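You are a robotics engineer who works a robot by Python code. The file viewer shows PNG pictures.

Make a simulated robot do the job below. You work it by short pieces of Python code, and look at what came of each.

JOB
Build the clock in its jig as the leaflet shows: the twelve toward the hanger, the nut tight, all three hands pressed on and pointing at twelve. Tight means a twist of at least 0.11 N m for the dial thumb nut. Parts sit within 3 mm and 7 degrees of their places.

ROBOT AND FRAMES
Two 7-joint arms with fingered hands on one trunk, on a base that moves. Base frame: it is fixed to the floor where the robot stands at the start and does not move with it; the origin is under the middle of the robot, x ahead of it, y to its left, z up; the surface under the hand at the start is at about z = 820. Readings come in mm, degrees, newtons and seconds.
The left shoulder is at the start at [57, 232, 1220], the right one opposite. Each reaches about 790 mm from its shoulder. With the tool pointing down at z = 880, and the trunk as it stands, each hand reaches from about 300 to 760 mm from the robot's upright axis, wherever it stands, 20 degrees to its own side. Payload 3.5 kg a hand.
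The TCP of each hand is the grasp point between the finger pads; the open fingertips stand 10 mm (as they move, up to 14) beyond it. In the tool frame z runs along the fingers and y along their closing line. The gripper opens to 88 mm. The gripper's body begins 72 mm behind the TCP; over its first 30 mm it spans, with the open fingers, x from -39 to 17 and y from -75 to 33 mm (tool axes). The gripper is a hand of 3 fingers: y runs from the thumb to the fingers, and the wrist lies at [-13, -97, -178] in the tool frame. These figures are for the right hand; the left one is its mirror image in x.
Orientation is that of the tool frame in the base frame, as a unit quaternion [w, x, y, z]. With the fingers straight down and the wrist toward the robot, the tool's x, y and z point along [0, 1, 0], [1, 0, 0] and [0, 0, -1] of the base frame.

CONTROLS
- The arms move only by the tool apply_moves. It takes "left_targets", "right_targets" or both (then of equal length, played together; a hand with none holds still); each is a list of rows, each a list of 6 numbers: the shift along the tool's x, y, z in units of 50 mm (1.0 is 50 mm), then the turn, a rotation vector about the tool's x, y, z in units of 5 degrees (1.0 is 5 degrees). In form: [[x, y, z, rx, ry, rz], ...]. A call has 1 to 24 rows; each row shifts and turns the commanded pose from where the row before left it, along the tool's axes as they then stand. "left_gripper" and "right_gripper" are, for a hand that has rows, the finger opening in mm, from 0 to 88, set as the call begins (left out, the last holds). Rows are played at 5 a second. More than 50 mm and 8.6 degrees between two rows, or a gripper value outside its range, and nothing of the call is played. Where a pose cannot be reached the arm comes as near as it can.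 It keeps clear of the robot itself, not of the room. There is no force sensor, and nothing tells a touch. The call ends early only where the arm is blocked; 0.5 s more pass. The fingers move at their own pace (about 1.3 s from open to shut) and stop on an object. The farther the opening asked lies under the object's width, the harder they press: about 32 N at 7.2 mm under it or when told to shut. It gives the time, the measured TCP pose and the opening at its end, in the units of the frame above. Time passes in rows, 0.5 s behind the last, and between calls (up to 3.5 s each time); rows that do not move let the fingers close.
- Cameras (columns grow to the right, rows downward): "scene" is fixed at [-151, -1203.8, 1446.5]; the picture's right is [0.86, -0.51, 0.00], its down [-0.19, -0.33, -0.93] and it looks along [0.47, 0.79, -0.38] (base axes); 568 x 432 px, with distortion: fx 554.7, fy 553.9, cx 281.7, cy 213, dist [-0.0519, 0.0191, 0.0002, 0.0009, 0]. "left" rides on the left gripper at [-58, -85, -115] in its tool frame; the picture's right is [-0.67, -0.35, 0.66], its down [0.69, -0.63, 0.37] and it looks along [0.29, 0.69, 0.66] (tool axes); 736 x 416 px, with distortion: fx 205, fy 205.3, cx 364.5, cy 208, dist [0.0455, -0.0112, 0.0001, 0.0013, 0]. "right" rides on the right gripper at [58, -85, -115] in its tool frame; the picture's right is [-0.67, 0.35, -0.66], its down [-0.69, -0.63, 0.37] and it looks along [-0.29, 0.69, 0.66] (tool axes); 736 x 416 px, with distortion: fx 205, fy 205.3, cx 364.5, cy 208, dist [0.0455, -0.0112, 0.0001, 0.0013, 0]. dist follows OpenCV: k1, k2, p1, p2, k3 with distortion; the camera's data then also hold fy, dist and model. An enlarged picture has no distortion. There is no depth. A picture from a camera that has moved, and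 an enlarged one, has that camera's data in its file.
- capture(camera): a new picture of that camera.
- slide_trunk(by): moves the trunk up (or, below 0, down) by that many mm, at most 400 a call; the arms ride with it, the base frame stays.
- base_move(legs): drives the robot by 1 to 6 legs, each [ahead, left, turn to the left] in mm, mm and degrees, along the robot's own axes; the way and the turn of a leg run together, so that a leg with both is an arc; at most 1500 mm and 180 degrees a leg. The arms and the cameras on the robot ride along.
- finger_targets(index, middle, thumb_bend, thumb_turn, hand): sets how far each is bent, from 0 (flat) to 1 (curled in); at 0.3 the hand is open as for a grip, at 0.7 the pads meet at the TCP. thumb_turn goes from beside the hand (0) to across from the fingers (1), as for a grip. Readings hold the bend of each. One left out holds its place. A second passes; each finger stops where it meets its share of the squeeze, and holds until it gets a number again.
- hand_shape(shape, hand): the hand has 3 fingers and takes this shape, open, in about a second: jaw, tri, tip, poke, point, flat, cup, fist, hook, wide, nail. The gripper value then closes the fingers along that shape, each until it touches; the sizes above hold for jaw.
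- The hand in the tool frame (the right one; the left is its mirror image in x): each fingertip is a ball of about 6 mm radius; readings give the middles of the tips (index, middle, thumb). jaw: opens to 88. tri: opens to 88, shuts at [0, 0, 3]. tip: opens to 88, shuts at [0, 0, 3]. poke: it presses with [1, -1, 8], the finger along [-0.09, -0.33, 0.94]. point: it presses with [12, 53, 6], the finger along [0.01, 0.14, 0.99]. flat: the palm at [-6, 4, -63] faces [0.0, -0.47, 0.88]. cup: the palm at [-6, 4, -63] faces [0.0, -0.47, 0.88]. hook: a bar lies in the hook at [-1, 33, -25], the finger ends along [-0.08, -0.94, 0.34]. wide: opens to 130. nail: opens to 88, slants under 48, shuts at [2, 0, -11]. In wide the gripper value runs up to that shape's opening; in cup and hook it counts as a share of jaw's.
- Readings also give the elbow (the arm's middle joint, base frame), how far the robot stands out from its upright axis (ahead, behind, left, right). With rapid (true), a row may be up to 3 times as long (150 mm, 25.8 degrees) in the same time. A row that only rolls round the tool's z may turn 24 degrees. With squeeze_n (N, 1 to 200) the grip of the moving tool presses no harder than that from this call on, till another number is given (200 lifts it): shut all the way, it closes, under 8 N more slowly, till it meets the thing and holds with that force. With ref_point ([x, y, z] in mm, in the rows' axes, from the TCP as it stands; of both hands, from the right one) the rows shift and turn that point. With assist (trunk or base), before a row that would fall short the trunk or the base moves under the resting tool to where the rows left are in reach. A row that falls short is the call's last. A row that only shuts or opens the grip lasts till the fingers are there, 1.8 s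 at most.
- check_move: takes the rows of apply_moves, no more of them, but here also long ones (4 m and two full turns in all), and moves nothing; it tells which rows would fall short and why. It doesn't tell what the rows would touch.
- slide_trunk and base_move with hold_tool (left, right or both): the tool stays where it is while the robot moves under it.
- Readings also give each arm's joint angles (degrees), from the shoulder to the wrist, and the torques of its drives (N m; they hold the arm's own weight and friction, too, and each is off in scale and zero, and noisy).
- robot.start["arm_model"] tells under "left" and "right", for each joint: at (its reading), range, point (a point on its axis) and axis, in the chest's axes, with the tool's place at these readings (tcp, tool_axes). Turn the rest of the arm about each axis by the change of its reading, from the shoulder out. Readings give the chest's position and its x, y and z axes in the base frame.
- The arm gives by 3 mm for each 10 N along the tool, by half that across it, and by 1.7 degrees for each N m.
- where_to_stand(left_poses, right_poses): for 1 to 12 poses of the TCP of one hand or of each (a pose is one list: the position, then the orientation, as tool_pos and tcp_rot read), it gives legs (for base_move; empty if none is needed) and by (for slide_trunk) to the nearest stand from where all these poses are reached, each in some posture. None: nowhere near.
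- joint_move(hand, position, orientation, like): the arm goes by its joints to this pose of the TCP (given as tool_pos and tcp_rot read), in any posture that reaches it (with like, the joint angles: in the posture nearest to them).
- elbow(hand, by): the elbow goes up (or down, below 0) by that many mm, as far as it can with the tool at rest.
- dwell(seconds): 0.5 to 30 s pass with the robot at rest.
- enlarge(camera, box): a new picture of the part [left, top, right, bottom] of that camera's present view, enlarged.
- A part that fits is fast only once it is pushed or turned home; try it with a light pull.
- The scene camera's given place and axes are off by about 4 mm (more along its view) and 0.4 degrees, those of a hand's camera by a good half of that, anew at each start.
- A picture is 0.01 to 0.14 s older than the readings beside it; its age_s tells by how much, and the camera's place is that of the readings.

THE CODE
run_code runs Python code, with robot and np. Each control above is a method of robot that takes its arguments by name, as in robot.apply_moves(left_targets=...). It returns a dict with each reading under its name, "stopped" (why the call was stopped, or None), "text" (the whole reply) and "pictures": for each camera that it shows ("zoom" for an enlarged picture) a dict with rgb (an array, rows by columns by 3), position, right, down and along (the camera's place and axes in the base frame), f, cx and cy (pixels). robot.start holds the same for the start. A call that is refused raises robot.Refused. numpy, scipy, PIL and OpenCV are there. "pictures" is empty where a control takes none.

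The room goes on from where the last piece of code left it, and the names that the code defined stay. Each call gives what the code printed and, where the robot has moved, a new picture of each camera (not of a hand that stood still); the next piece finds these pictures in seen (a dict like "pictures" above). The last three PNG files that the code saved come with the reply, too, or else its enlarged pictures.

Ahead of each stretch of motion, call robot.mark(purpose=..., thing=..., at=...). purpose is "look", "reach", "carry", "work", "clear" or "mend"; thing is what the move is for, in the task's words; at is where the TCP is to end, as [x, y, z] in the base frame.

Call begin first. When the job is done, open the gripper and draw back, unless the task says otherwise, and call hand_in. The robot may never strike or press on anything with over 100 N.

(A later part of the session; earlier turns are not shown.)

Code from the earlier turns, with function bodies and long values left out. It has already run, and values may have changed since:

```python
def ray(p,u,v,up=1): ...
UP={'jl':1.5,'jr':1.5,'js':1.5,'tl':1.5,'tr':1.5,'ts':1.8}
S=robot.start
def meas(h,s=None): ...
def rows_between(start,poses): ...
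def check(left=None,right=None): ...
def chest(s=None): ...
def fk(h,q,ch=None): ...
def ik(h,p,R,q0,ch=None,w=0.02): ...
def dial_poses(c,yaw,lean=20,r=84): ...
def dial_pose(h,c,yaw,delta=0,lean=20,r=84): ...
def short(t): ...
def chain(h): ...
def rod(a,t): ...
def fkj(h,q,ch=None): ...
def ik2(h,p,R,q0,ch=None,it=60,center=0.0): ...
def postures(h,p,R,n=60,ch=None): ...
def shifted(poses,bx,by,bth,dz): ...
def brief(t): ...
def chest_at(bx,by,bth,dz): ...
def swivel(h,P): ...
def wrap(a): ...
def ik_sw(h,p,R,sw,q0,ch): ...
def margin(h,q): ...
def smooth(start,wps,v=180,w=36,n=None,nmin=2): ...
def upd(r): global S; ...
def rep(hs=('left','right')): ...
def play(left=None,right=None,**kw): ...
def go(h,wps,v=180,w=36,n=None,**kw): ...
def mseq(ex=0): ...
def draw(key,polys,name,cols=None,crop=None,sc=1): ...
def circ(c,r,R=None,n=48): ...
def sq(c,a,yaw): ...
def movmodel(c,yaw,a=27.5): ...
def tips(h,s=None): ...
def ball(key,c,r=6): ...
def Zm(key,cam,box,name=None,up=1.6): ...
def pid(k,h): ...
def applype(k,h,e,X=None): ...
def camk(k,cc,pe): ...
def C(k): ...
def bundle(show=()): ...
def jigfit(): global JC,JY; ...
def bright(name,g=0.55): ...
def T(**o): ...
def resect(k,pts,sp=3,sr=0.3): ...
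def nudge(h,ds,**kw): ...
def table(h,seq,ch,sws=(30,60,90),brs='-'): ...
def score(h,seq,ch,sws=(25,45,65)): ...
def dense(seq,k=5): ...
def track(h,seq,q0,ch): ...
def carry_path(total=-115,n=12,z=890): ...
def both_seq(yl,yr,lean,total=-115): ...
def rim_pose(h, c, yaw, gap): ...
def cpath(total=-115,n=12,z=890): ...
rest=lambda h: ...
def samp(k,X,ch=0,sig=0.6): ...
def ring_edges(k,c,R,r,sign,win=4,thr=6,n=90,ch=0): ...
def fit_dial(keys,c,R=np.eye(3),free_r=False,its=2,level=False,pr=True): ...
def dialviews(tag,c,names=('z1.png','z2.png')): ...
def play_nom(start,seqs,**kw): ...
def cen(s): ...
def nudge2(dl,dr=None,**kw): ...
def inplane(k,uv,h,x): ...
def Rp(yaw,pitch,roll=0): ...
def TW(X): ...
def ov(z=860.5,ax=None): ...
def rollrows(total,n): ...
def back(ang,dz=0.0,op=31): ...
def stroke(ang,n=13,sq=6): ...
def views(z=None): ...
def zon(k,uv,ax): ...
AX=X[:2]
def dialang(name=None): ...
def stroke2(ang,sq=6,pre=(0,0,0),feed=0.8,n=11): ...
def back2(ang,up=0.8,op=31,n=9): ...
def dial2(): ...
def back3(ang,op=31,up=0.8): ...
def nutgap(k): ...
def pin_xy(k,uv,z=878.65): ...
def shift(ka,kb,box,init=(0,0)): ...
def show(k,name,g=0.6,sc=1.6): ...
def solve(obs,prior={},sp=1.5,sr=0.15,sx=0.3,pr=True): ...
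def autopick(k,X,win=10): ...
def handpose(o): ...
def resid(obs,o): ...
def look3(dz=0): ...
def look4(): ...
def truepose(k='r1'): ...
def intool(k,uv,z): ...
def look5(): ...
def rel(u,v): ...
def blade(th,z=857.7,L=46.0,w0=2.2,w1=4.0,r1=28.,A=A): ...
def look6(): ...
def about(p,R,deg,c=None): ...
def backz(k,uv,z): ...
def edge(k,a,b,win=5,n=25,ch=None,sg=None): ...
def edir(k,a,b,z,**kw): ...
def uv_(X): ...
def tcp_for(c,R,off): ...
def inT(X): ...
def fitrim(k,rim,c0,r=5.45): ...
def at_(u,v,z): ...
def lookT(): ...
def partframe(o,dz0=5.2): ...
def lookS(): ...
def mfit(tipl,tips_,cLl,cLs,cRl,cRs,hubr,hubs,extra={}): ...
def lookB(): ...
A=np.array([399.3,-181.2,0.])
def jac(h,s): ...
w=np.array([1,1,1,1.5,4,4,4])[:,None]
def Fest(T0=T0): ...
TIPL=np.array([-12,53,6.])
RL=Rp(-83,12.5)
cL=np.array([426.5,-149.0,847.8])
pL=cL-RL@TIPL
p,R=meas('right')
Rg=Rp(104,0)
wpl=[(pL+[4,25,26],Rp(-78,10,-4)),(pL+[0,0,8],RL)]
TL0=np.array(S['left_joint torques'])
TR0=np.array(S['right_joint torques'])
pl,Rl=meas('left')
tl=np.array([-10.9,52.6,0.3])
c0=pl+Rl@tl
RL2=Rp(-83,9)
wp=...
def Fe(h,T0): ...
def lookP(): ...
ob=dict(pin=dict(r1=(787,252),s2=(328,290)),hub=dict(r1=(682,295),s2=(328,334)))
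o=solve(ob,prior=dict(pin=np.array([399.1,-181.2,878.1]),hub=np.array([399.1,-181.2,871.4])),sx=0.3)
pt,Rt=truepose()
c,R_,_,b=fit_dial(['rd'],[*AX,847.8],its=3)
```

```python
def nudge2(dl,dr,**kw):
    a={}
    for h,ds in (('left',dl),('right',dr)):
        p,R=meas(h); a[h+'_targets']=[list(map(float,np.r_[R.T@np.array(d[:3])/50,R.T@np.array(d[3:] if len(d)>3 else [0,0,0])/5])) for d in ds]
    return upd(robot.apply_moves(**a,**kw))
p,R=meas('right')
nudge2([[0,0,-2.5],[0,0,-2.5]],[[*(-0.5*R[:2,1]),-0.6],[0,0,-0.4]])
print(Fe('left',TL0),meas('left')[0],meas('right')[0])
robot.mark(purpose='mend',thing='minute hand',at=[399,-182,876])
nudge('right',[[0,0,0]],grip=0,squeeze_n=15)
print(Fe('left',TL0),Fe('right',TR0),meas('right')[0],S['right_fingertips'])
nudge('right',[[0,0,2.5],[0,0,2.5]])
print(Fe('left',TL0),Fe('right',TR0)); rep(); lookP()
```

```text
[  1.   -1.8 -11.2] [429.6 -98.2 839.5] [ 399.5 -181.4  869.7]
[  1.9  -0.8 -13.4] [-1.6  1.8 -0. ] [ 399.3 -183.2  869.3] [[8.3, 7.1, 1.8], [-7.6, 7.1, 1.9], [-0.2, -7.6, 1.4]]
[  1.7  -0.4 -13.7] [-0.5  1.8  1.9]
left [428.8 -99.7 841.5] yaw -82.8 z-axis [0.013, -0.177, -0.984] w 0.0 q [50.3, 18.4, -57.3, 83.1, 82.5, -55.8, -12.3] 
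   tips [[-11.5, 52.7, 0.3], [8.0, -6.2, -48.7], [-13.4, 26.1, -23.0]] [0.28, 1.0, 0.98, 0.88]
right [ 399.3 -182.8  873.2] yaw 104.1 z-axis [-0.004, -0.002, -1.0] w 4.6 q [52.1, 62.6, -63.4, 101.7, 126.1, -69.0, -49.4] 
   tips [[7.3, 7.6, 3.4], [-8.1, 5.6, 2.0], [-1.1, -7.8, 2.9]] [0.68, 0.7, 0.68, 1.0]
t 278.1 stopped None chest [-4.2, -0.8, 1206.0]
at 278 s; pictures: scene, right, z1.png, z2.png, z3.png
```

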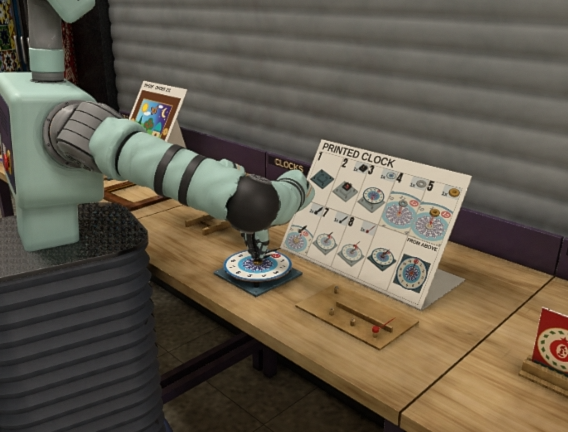

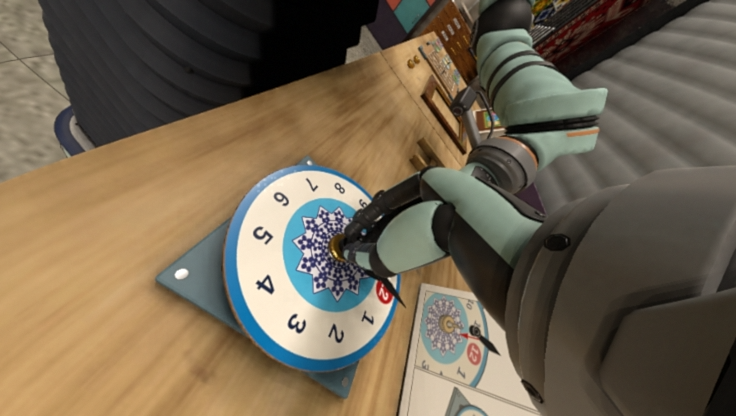

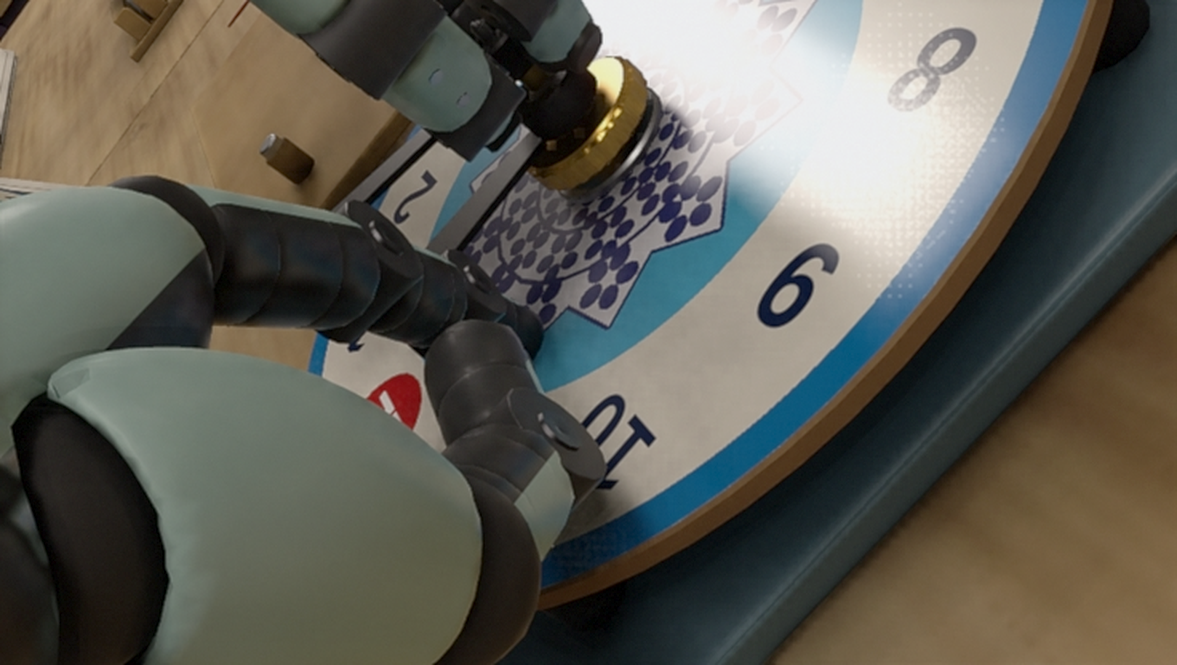

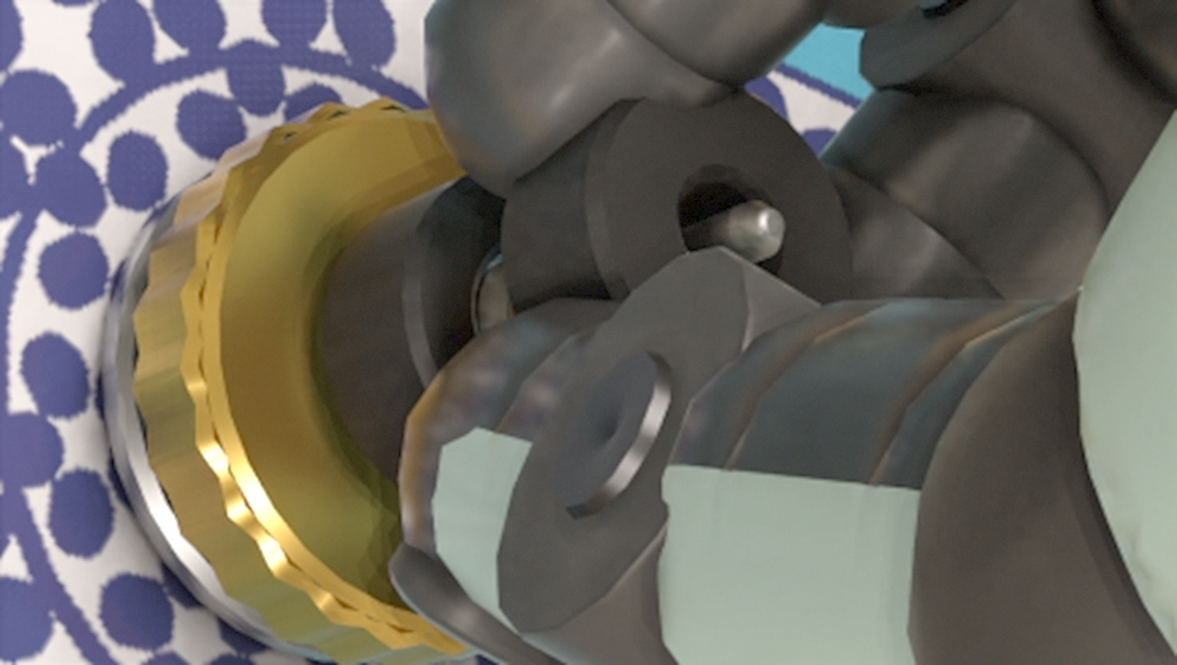

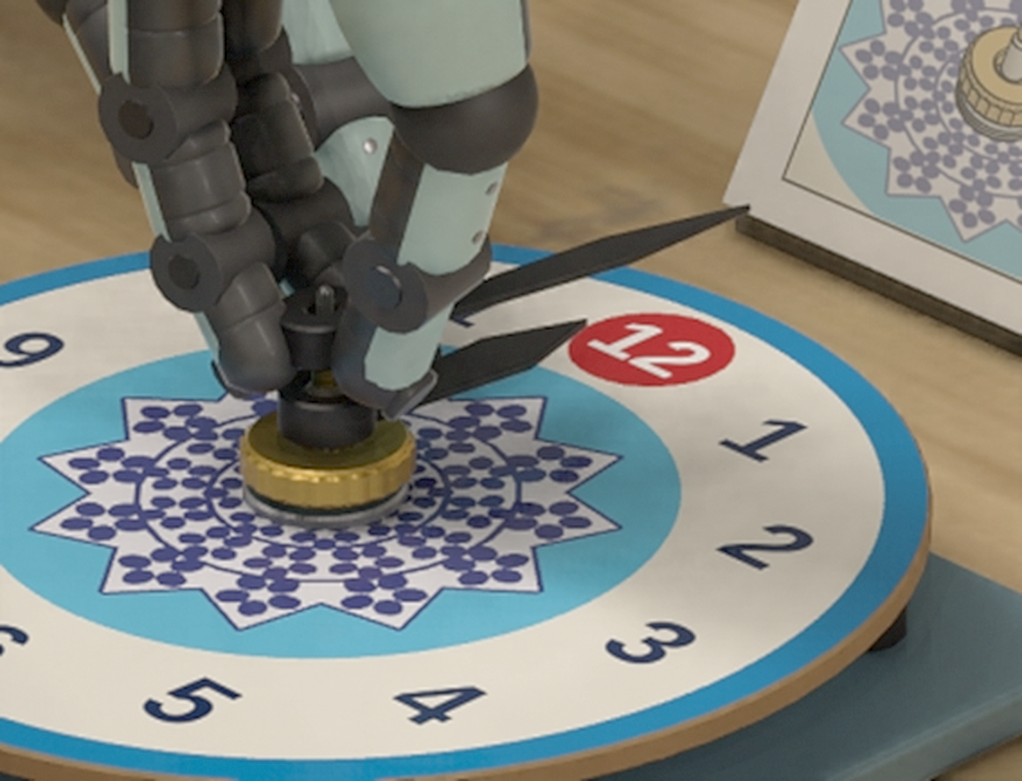

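```python
Zm('rt','right',[345,235,425,315],'z1.png')
def heading_s(tip,hub,k='s2',L=65.0,ax=None):
    # heading from the scene view alone: hub on the shaft, tip at radius L
    ax=A[:2] if ax is None else ax
    o_,d=ray(C(k),*hub,UP[k]); t=((ax-o_[:2])@d[:2])/(d[:2]@d[:2]); H=o_+t*d
    o_,d=ray(C(k),*tip,UP[k]); a=d[:2]@d[:2]; b=2*d[:2]@(o_[:2]-H[:2]); c=((o_[:2]-H[:2])**2).sum()-L*L
    t=(-b+np.sqrt(b*b-4*a*c))/(2*a); X=o_+t*d
    return np.degrees(np.arctan2(*(X-H)[1::-1])).round(1),(X[2]-H[2]).round(1),H.round(1)
A=np.array([399.1,-181.3,0.])
print('before',heading_s((731,244),(328,334)),'now',heading_s((749,207),(325,302)),'hour',heading_s((585,321),(328,396),L=45.2))
hd=heading_s((749,207),(325,302))[0]-heading_s((731,244),(328,334))[0]+4.9
print(hd)
p,R=meas('right'); c=p+R@np.array([0.3,1.3,0]); c[2]=0
a=15.0-hd
wps=[about(p,R,a*f,c) for f in (0.3,0.7,1.0)]
play(right=wps)
print(Fe('left',TL0),Fe('right',TR0)); rep(['right']); lookP(); Zm('rt','right',[345,235,425,315],None);
```

```text
before (np.float64(4.9), np.float64(-5.1), array([ 399.3, -181.4,  871.8])) now (np.float64(0.5), np.float64(-2.3), array([ 399. , -181.2,  876.5])) hour (np.float64(11.7), np.float64(-4.0), array([ 399.2, -181.3,  862.8]))
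0.5
[  1.6   1.2 -14.1] [-0.8  2.6 -0.2]
right [ 401.6 -180.7  873. ] yaw 118.5 z-axis [-0.004, -0.001, -1.0] w 4.5 q [54.8, 58.6, -64.1, 96.1, 133.6, -81.0, -58.8] 
   tips [[7.1, 8.8, 2.8], [-7.0, 4.3, 0.9], [0.8, -6.9, 1.5]] [0.67, 0.71, 0.68, 1.0]
t 279.1 stopped None chest [-3.7, -0.7, 1206.0]
at 279 s; pictures: scene, right, z1.png, z2.png, z3.png
```

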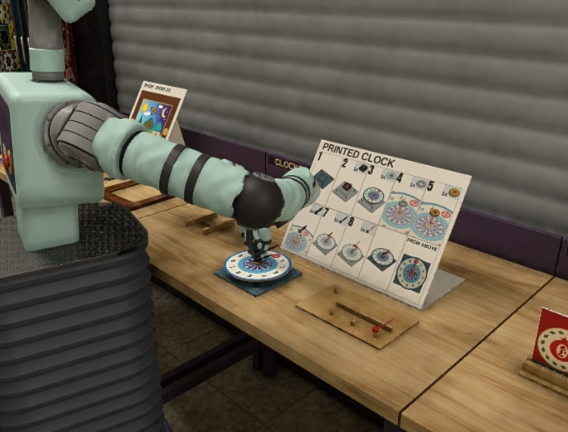

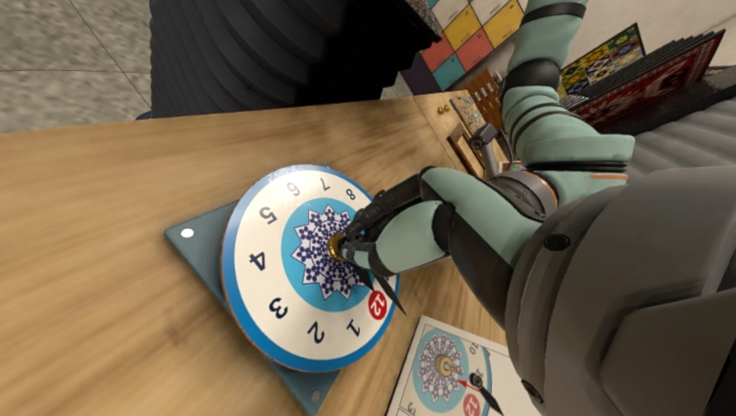

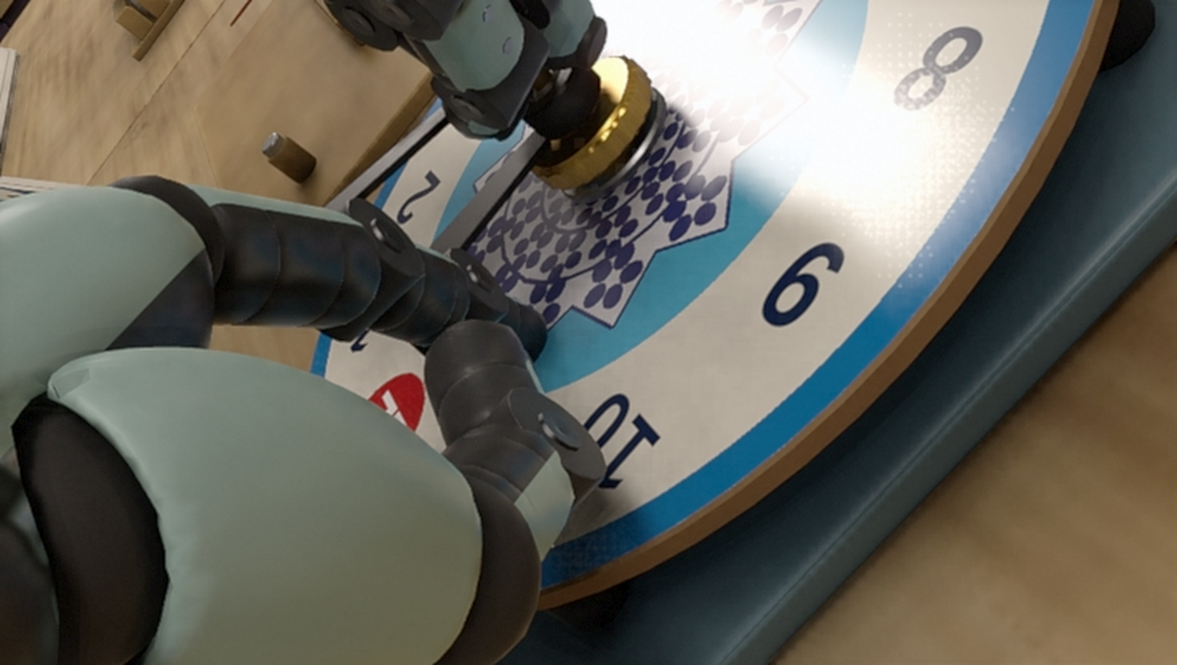

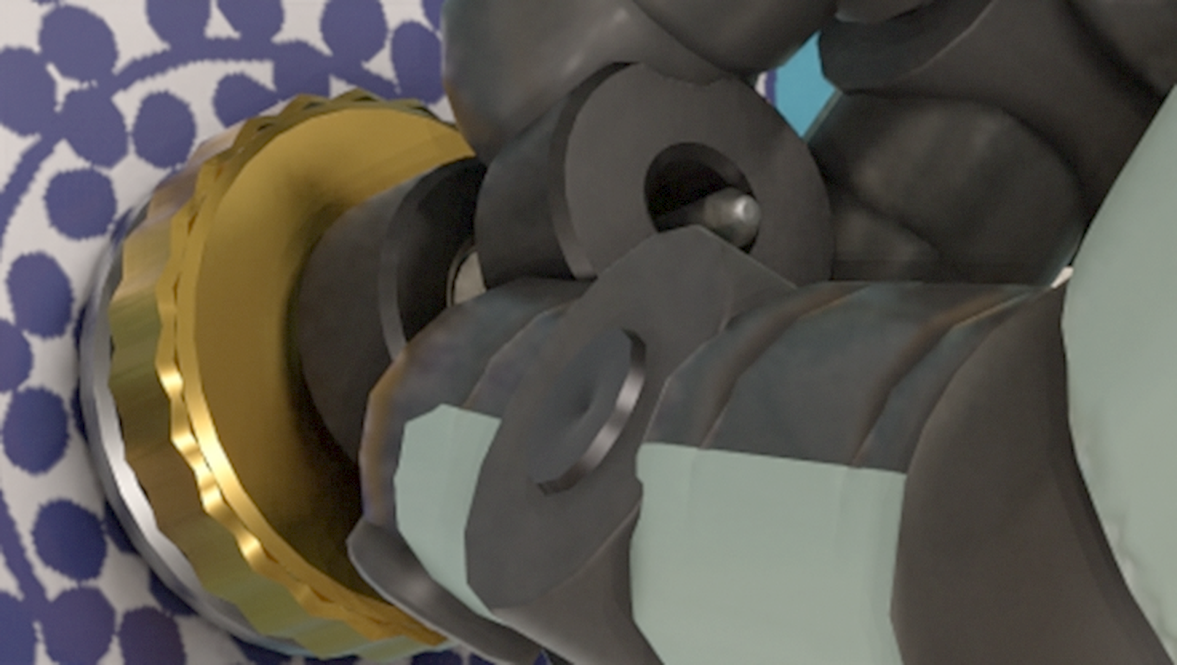

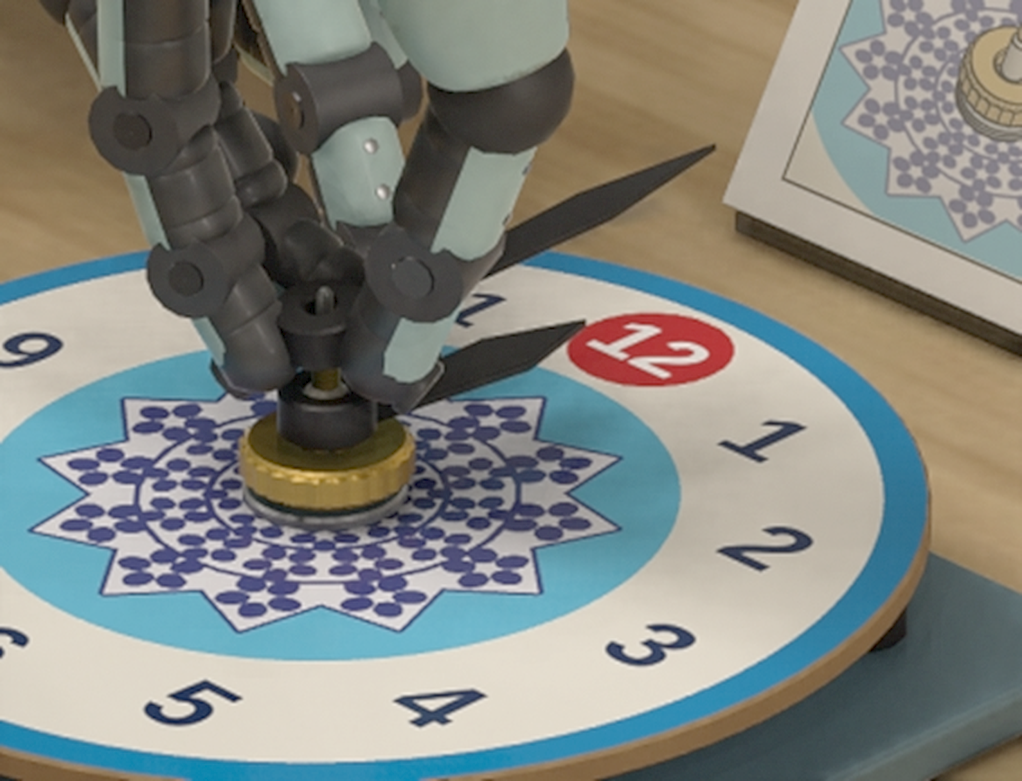

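```python
print(heading_s((715,146),(322,302)))
show('rt','z1.png',g=0.8)
o=solve(dict(pin=dict(r1=(745,208),s2=(324,290)),hub=dict(r1=(700,196),s2=(321,301))),prior=dict(pin=np.array([399.0,-181.3,878.1])),sx=0.3)
pt,Rt=truepose(); print(pt,inT(o['hub']))
rim=np.array([(566,165),(575,115),(600,82),(590,255),(572,215),(800,135),(822,185),(832,240),(828,280)],float)
print(fitrim('r1',rim,o['hub'],5.9))
```

```text
(np.float64(7.1), np.float64(3.9), array([ 398.7, -181.1,  876.5]))
('right', 401.6, -180.7, 873.0) [ 0.76  0.08  0.12 -0.    0.    0.  ]
{'pin': array([ 398.94, -181.23,  878.19]), 'hub': array([ 397.8 , -182.38,  877.44])} rms 0.18 max 0.5
[ 401.54 -182.96  873.08] [ 3.   2.3 -4.3]
(array([-0.19, -0.08,  0.98]), np.float64(5.74803471982815), array([-0.09, -0.04, -0.06,  0.06,  0.02,  0.02, -0.11,  0.01,  0.19]))
at 279 s; pictures: z1.png
```

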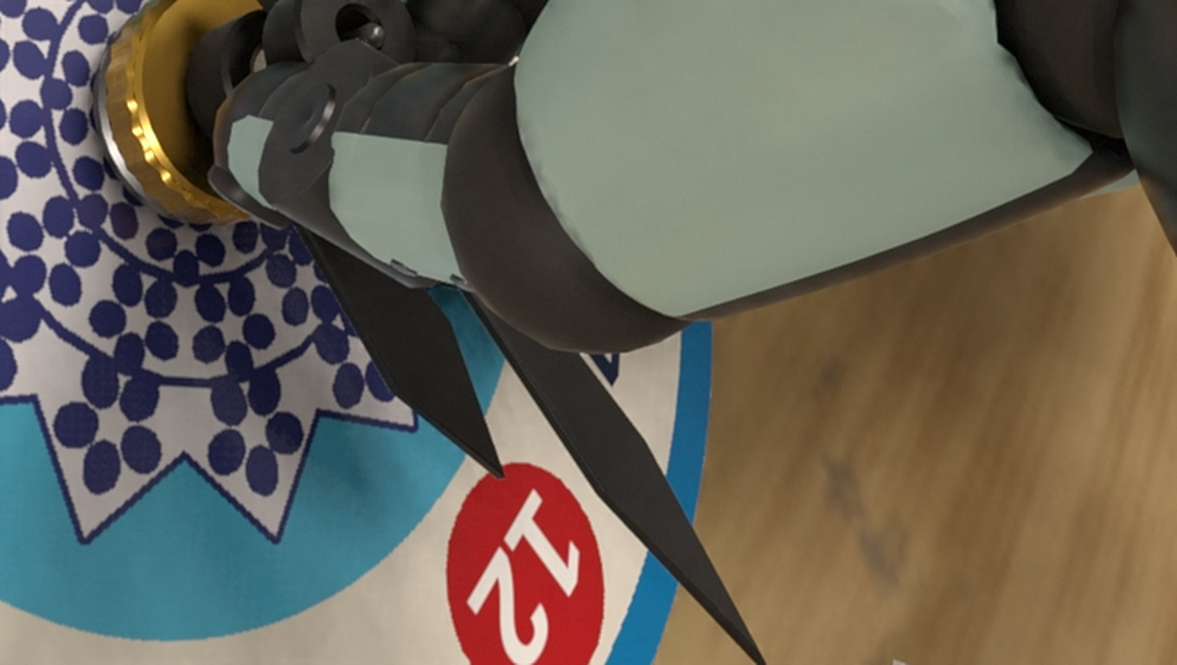

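```python
nudge('right',[[0,0,0,0,0,0],[-0.8,0.1,0.6,0,0,-5.5],[-0.9,0.2,0.6,0,0,-6.5],[-0.6,0.1,0.4,0,0,-4.5]],grip=17,squeeze_n=200)
print(Fe('left',TL0),Fe('right',TR0)); rep(['right']); lookP(); Zm('rt','right',[345,235,425,320],None);
```

```text
[  1.4   2.6 -13.2] [ 0.1  0.4 -1. ]
right [ 397.7 -182.1  874.7] yaw 102.2 z-axis [-0.001, -0.006, -1.0] w 19.4 q [51.4, 63.2, -62.8, 103.4, 124.1, -67.4, -47.0] 
   tips [[6.2, 14.2, 3.4], [-7.2, 13.2, 2.9], [0.3, -15.1, 2.0]] [0.63, 0.63, 0.61, 1.0]
t 281.2 stopped None chest [-4.3, -0.7, 1205.9]
at 281 s; pictures: scene, right, left, z1.png, z2.png, z3.png
```

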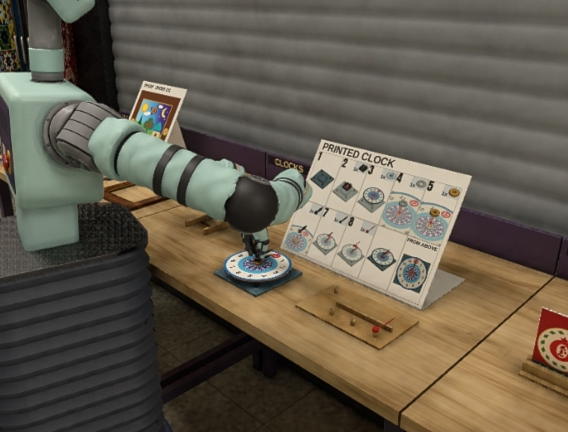

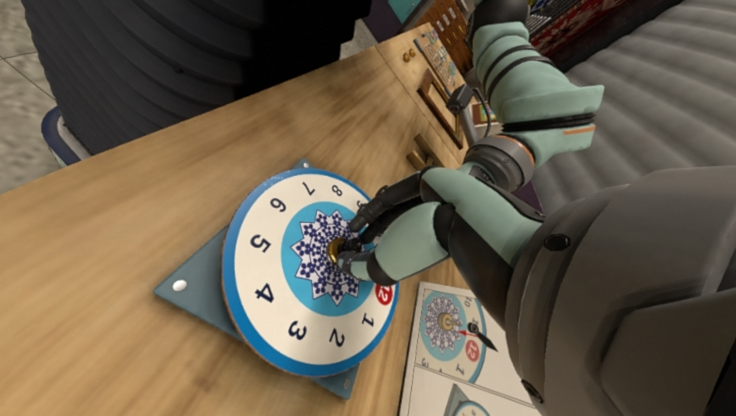

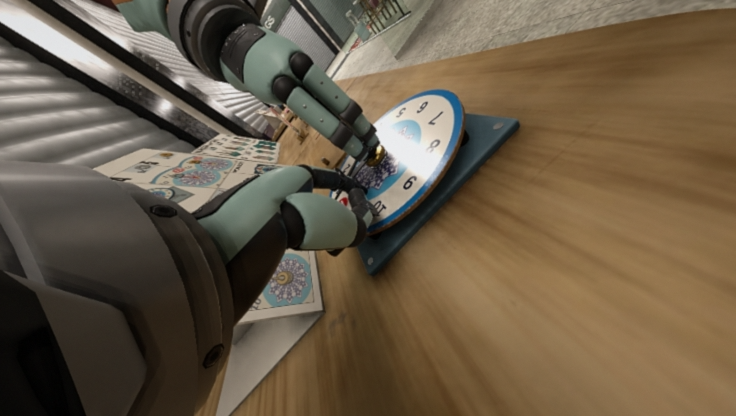

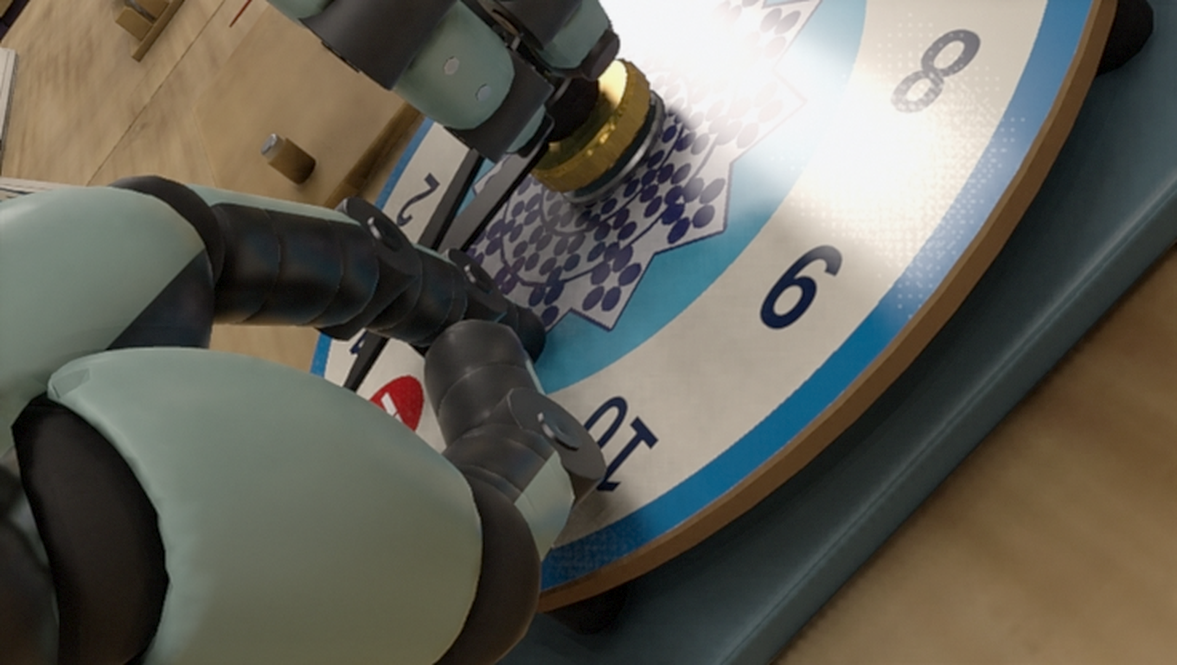

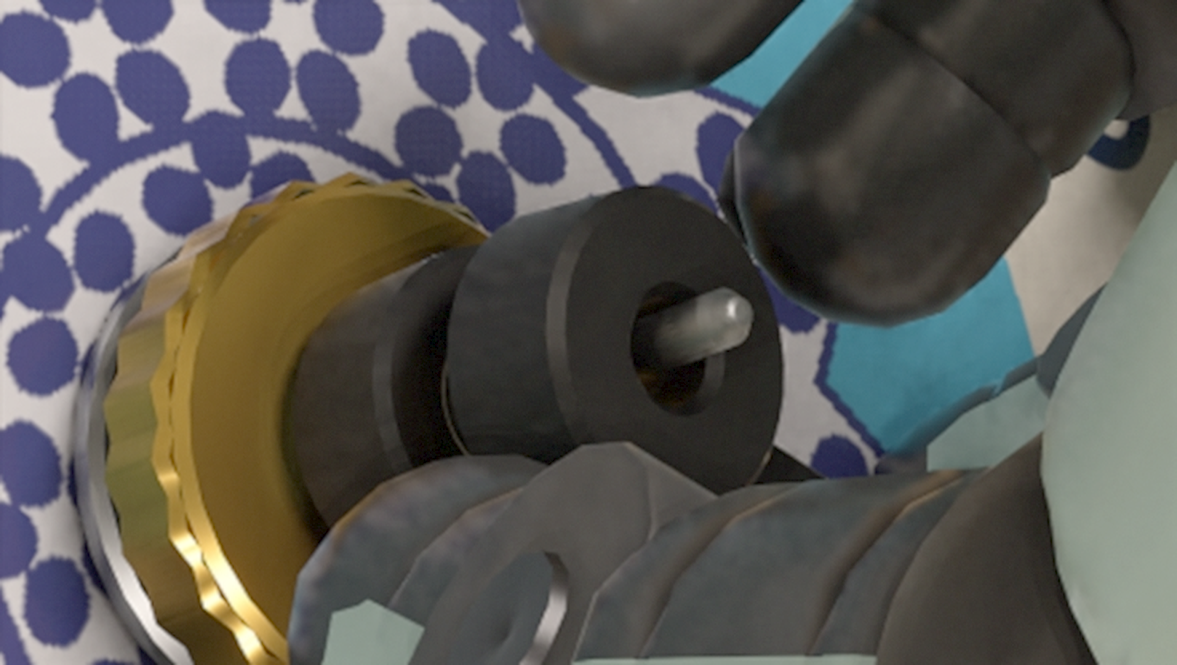

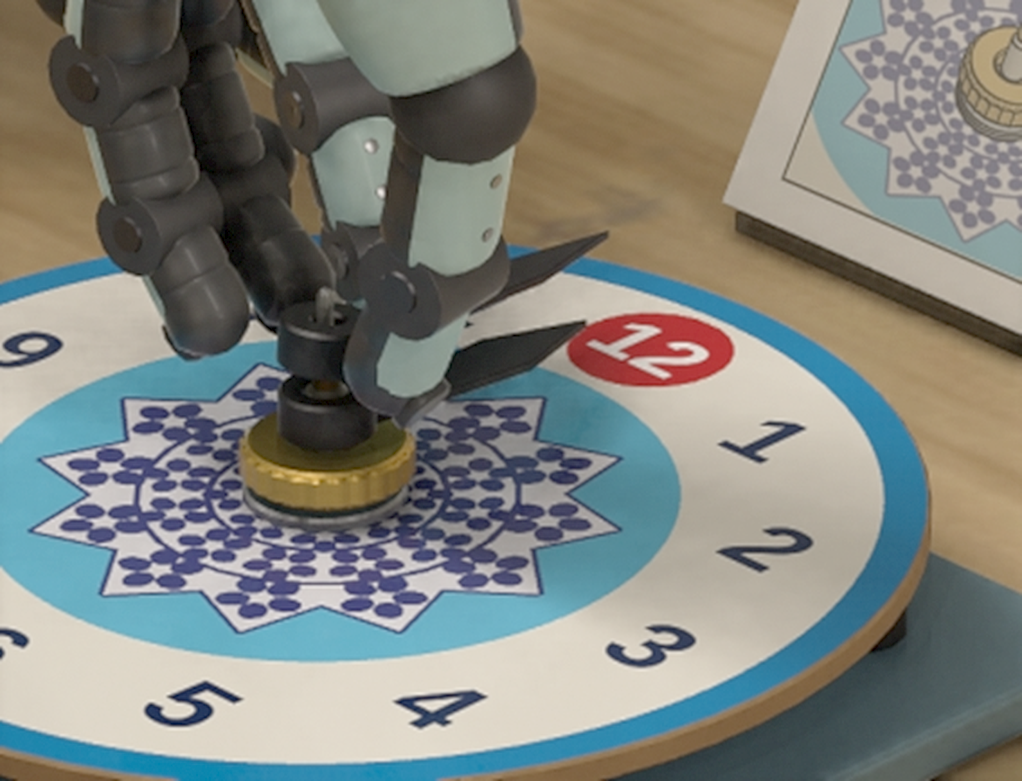

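```python
print(heading_s((607,233),(329,317)))
o=solve(dict(pin=dict(r1=(735,310),s2=(325,290)),hub=dict(r1=(677,348),s2=(329,317))),prior=dict(pin=np.array([399.0,-181.3,878.1])),sx=0.3)
pt,Rt=truepose(); print(pt,inT(o['hub']),inT(o['pin']))
Zm('rd','right',[200,140,440,390],None); c,R_,_,b=fit_dial(['rd'],[*AX,847.8],its=3); print(Rt.T@(c-meas('right')[0]))
```

```text
(np.float64(25.9), np.float64(-14.0), array([ 399.4, -181.5,  874.3]))
('right', 397.7, -182.1, 874.7) [ 1.12 -0.6  -0.14  0.    0.   -0.  ]
{'pin': array([ 398.98, -181.24,  878.19]), 'hub': array([ 399.57, -181.28,  874.2 ])} rms 0.24 max 0.7
[ 397.64 -181.6   875.12] [-2.  -0.1  0.9] [-1.4  0.  -3.1]
['rd'] c [ 399.56 -179.95  846.68] tilt [0.06 0.15] r [46.92 74.12] 12 at [(14.54, 10.8)] n 144 mad 0.10
[-2.35  1.87 28.  ]
at 281 s; pictures: 976_zoom.png
```

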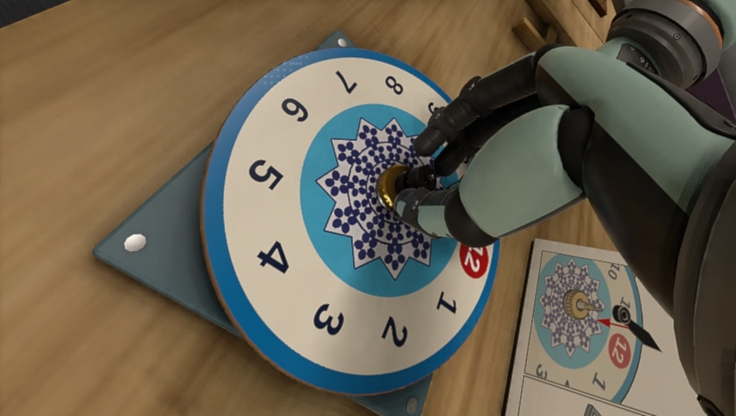

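```python
want=intool('r1',(748,253),-3.0); have=intool('r1',(735,310),-3.0); print(want,have)
p,R=meas('right'); d=R@np.r_[(have-want)[:2]*0.9,0]; d[2]=0.2; print(d)
c=p+R@have; c[2]=0
wps=[(about(p+d*f,R,14*f,c)) for f in (0.5,1.0)]
play(right=wps)
nudge('right',[[0,0,0]],grip=0,squeeze_n=3)
print(S['right_gripper_width'])
print(Fe('left',TL0),Fe('right',TR0)); rep(['right']); lookP(); Zm('rt','right',[345,235,425,320],None);
```

```text
[-0.84  2.51 -3.  ] [-1.42  0.1  -3.  ]
[ 0.97 -2.01  0.2 ]
7.2
[  1.4   3.1 -13. ] [-0.5 -2.4  1.3]
right [ 400.3 -180.4  877.7] yaw 116.1 z-axis [0.0, 0.0, -1.0] w 7.2 q [54.0, 59.7, -63.3, 97.8, 132.1, -79.2, -56.7] 
   tips [[7.2, 10.1, 3.4], [-7.3, 8.4, 3.0], [-0.4, -9.3, 1.6]] [0.67, 0.68, 0.66, 1.0]
t 283.3 stopped None chest [-4.1, -0.7, 1204.8]
at 283 s; pictures: scene, right, z1.png, z2.png, z3.png
```

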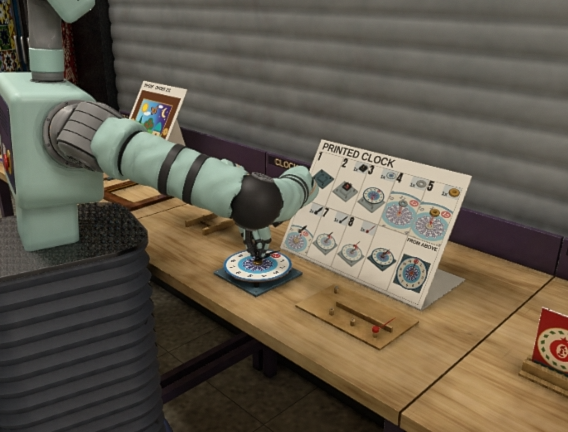

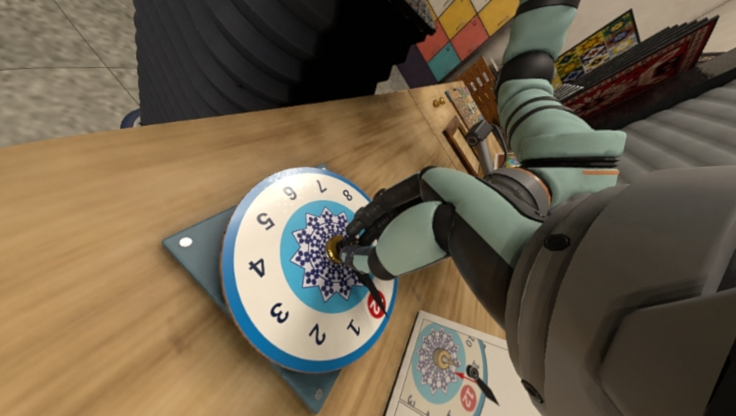

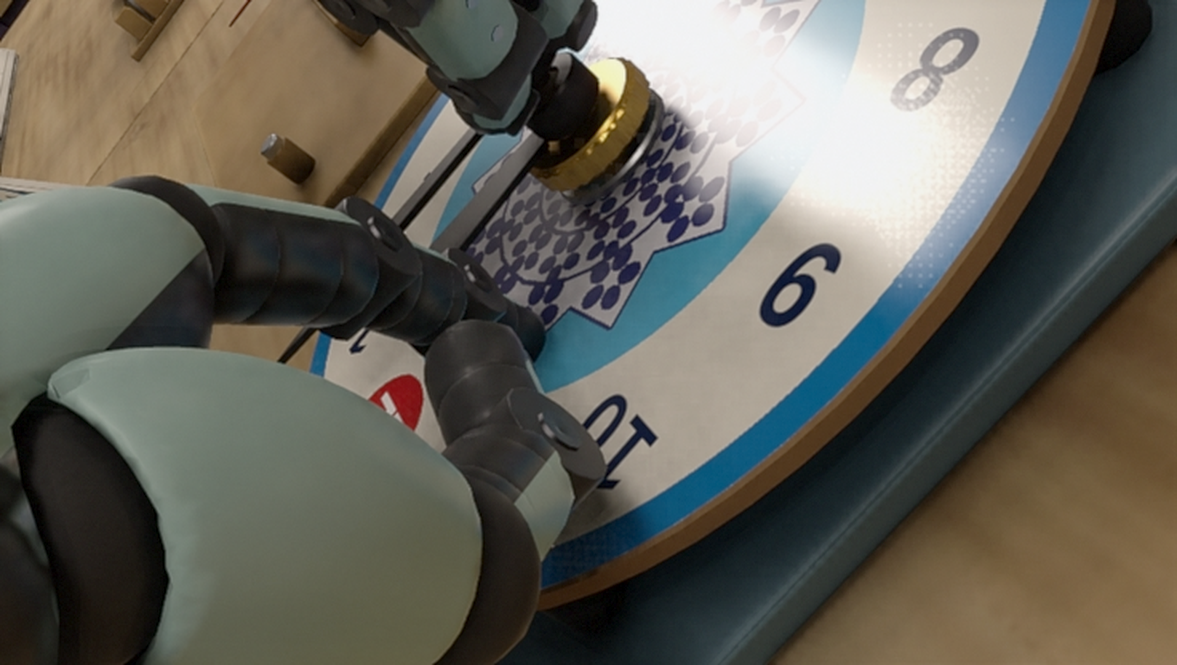

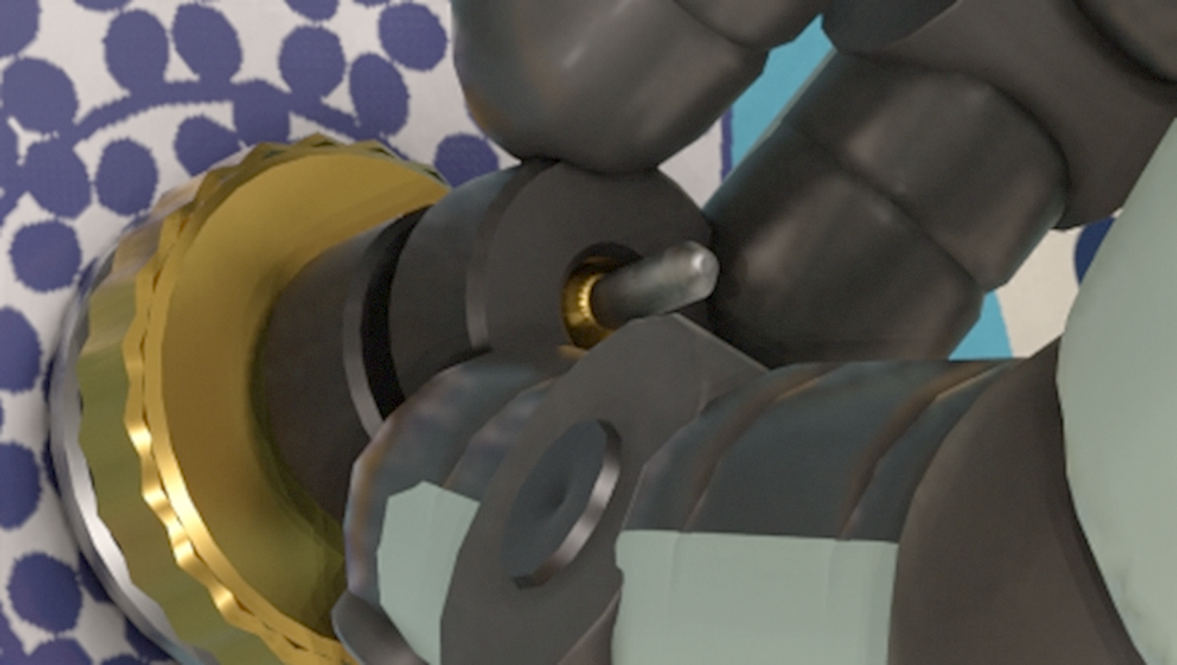

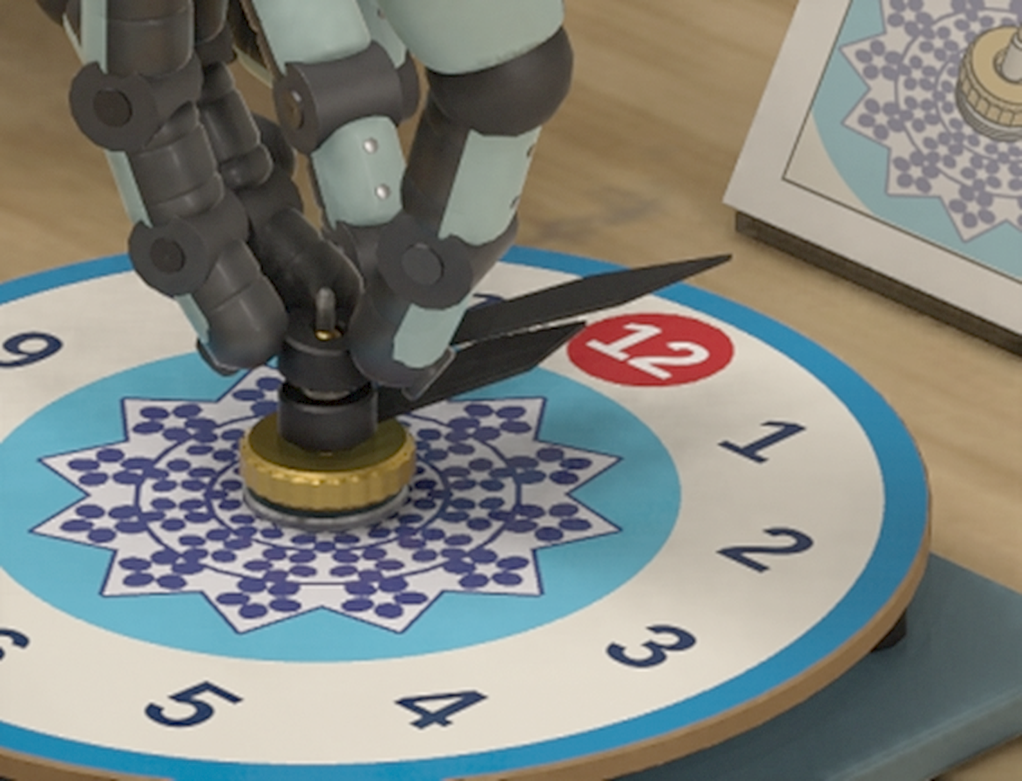

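```python
print(heading_s((731,256),(327,329)))
o=solve(dict(pin=dict(r1=(700,265),s2=(325,291)),hub=dict(r1=(603,300),s2=(327,329))),prior=dict(pin=np.array([399.0,-181.3,878.1])),sx=0.3)
pt,Rt=truepose(); print(pt,inT(o['hub']),inT(o['pin']))
Zm('rd','right',[200,140,440,390],None); c,R_,_,b=fit_dial(['rd'],[*AX,847.8],its=3); print(Rt.T@(c-meas('right')[0]))
Zm('s3','scene',[252,250,264,260],'z3.png',up=1.8); bright('z3.png',0.55); show('rt','z1.png',g=0.8)
```

```text
(np.float64(4.7), np.float64(-7.6), array([ 399.2, -181.3,  872.6]))
('right', 400.3, -180.4, 877.7) [ 1.1  -0.94 -0.69 -0.   -0.    0.  ]
{'pin': array([ 399.01, -181.3 ,  878.11]), 'hub': array([ 398.78, -181.97,  872.99])} rms 0.27 max 0.7
[ 399.94 -182.58  877.01] [0.8 1.1 4. ] [ 0.3  1.6 -1.1]
['rd'] c [ 399.22 -180.14  846.91] tilt [0.07 0.12] r [46.92 74.12] 12 at [(14.73, 11.0)] n 141 mad 0.02
[ 0.86  0.71 30.79]
at 283 s; pictures: z3.png, z1.png
```

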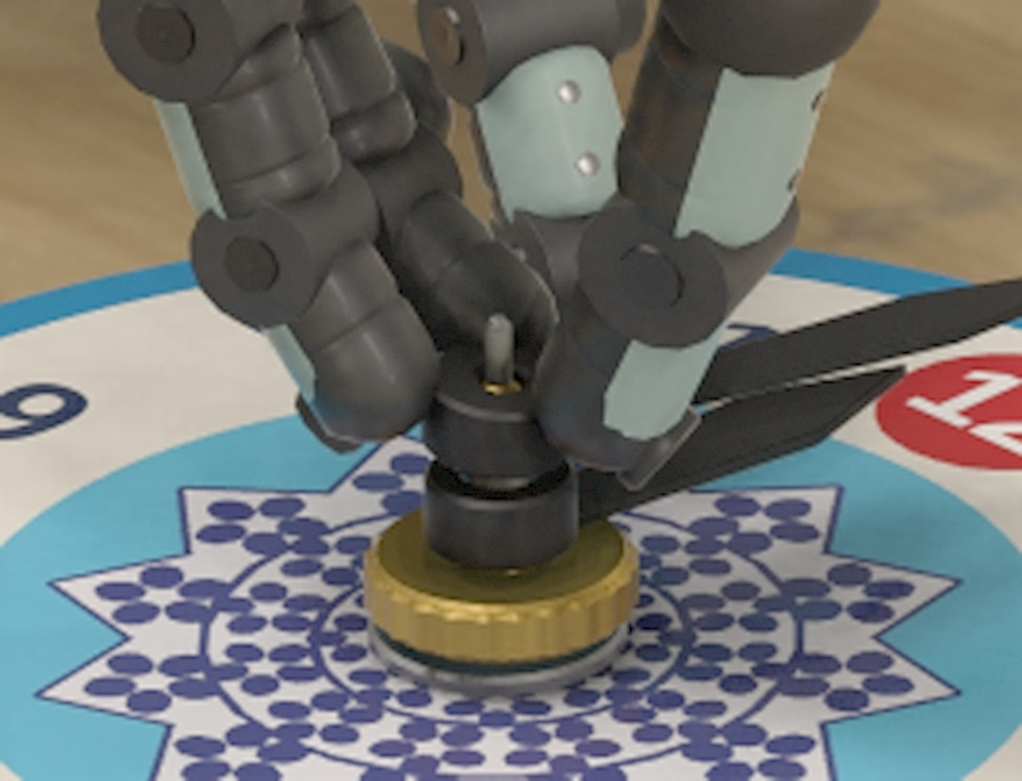

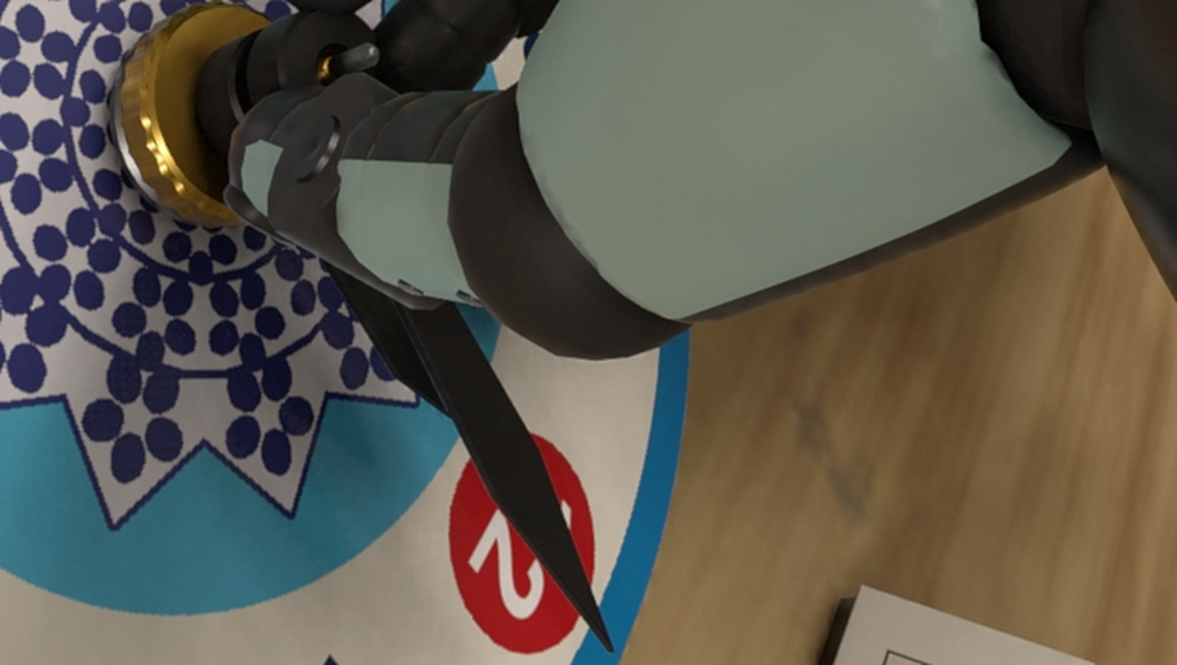

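```python
p,R=meas('right'); c=p+R@np.array([0.5,1.3,0]); c[2]=0
wps=[about(p,R,a,c) for a in (3,7,10)]
print(check(right=wps))
play(right=wps)
print(Fe('left',TL0),Fe('right',TR0)); rep(['right']); lookP(); Zm('rt','right',[345,235,425,320],None);
```

```text
every row is in reach
right fingertips at the last pose, as now bent (base frame): [[388.0, -179.0, 873.0], [401.0, -172.0, 872.0], [406.0, -191.0, 874.0]]
[  1.7   2.2 -13.8] [ 0.2 -0.9 -0.3]
right [ 400.3 -180.1  877.5] yaw 125.7 z-axis [-0.002, 0.006, -1.0] w 7.3 q [56.0, 57.1, -64.2, 94.5, 136.3, -87.1, -62.2] 
   tips [[7.3, 9.4, 2.9], [-6.8, 6.9, 3.9], [-0.4, -9.3, 1.6]] [0.67, 0.68, 0.66, 1.0]
t 284.2 stopped None chest [-4.0, -0.7, 1204.8]
at 284 s; pictures: scene, right, z1.png, z2.png, z3.png
```

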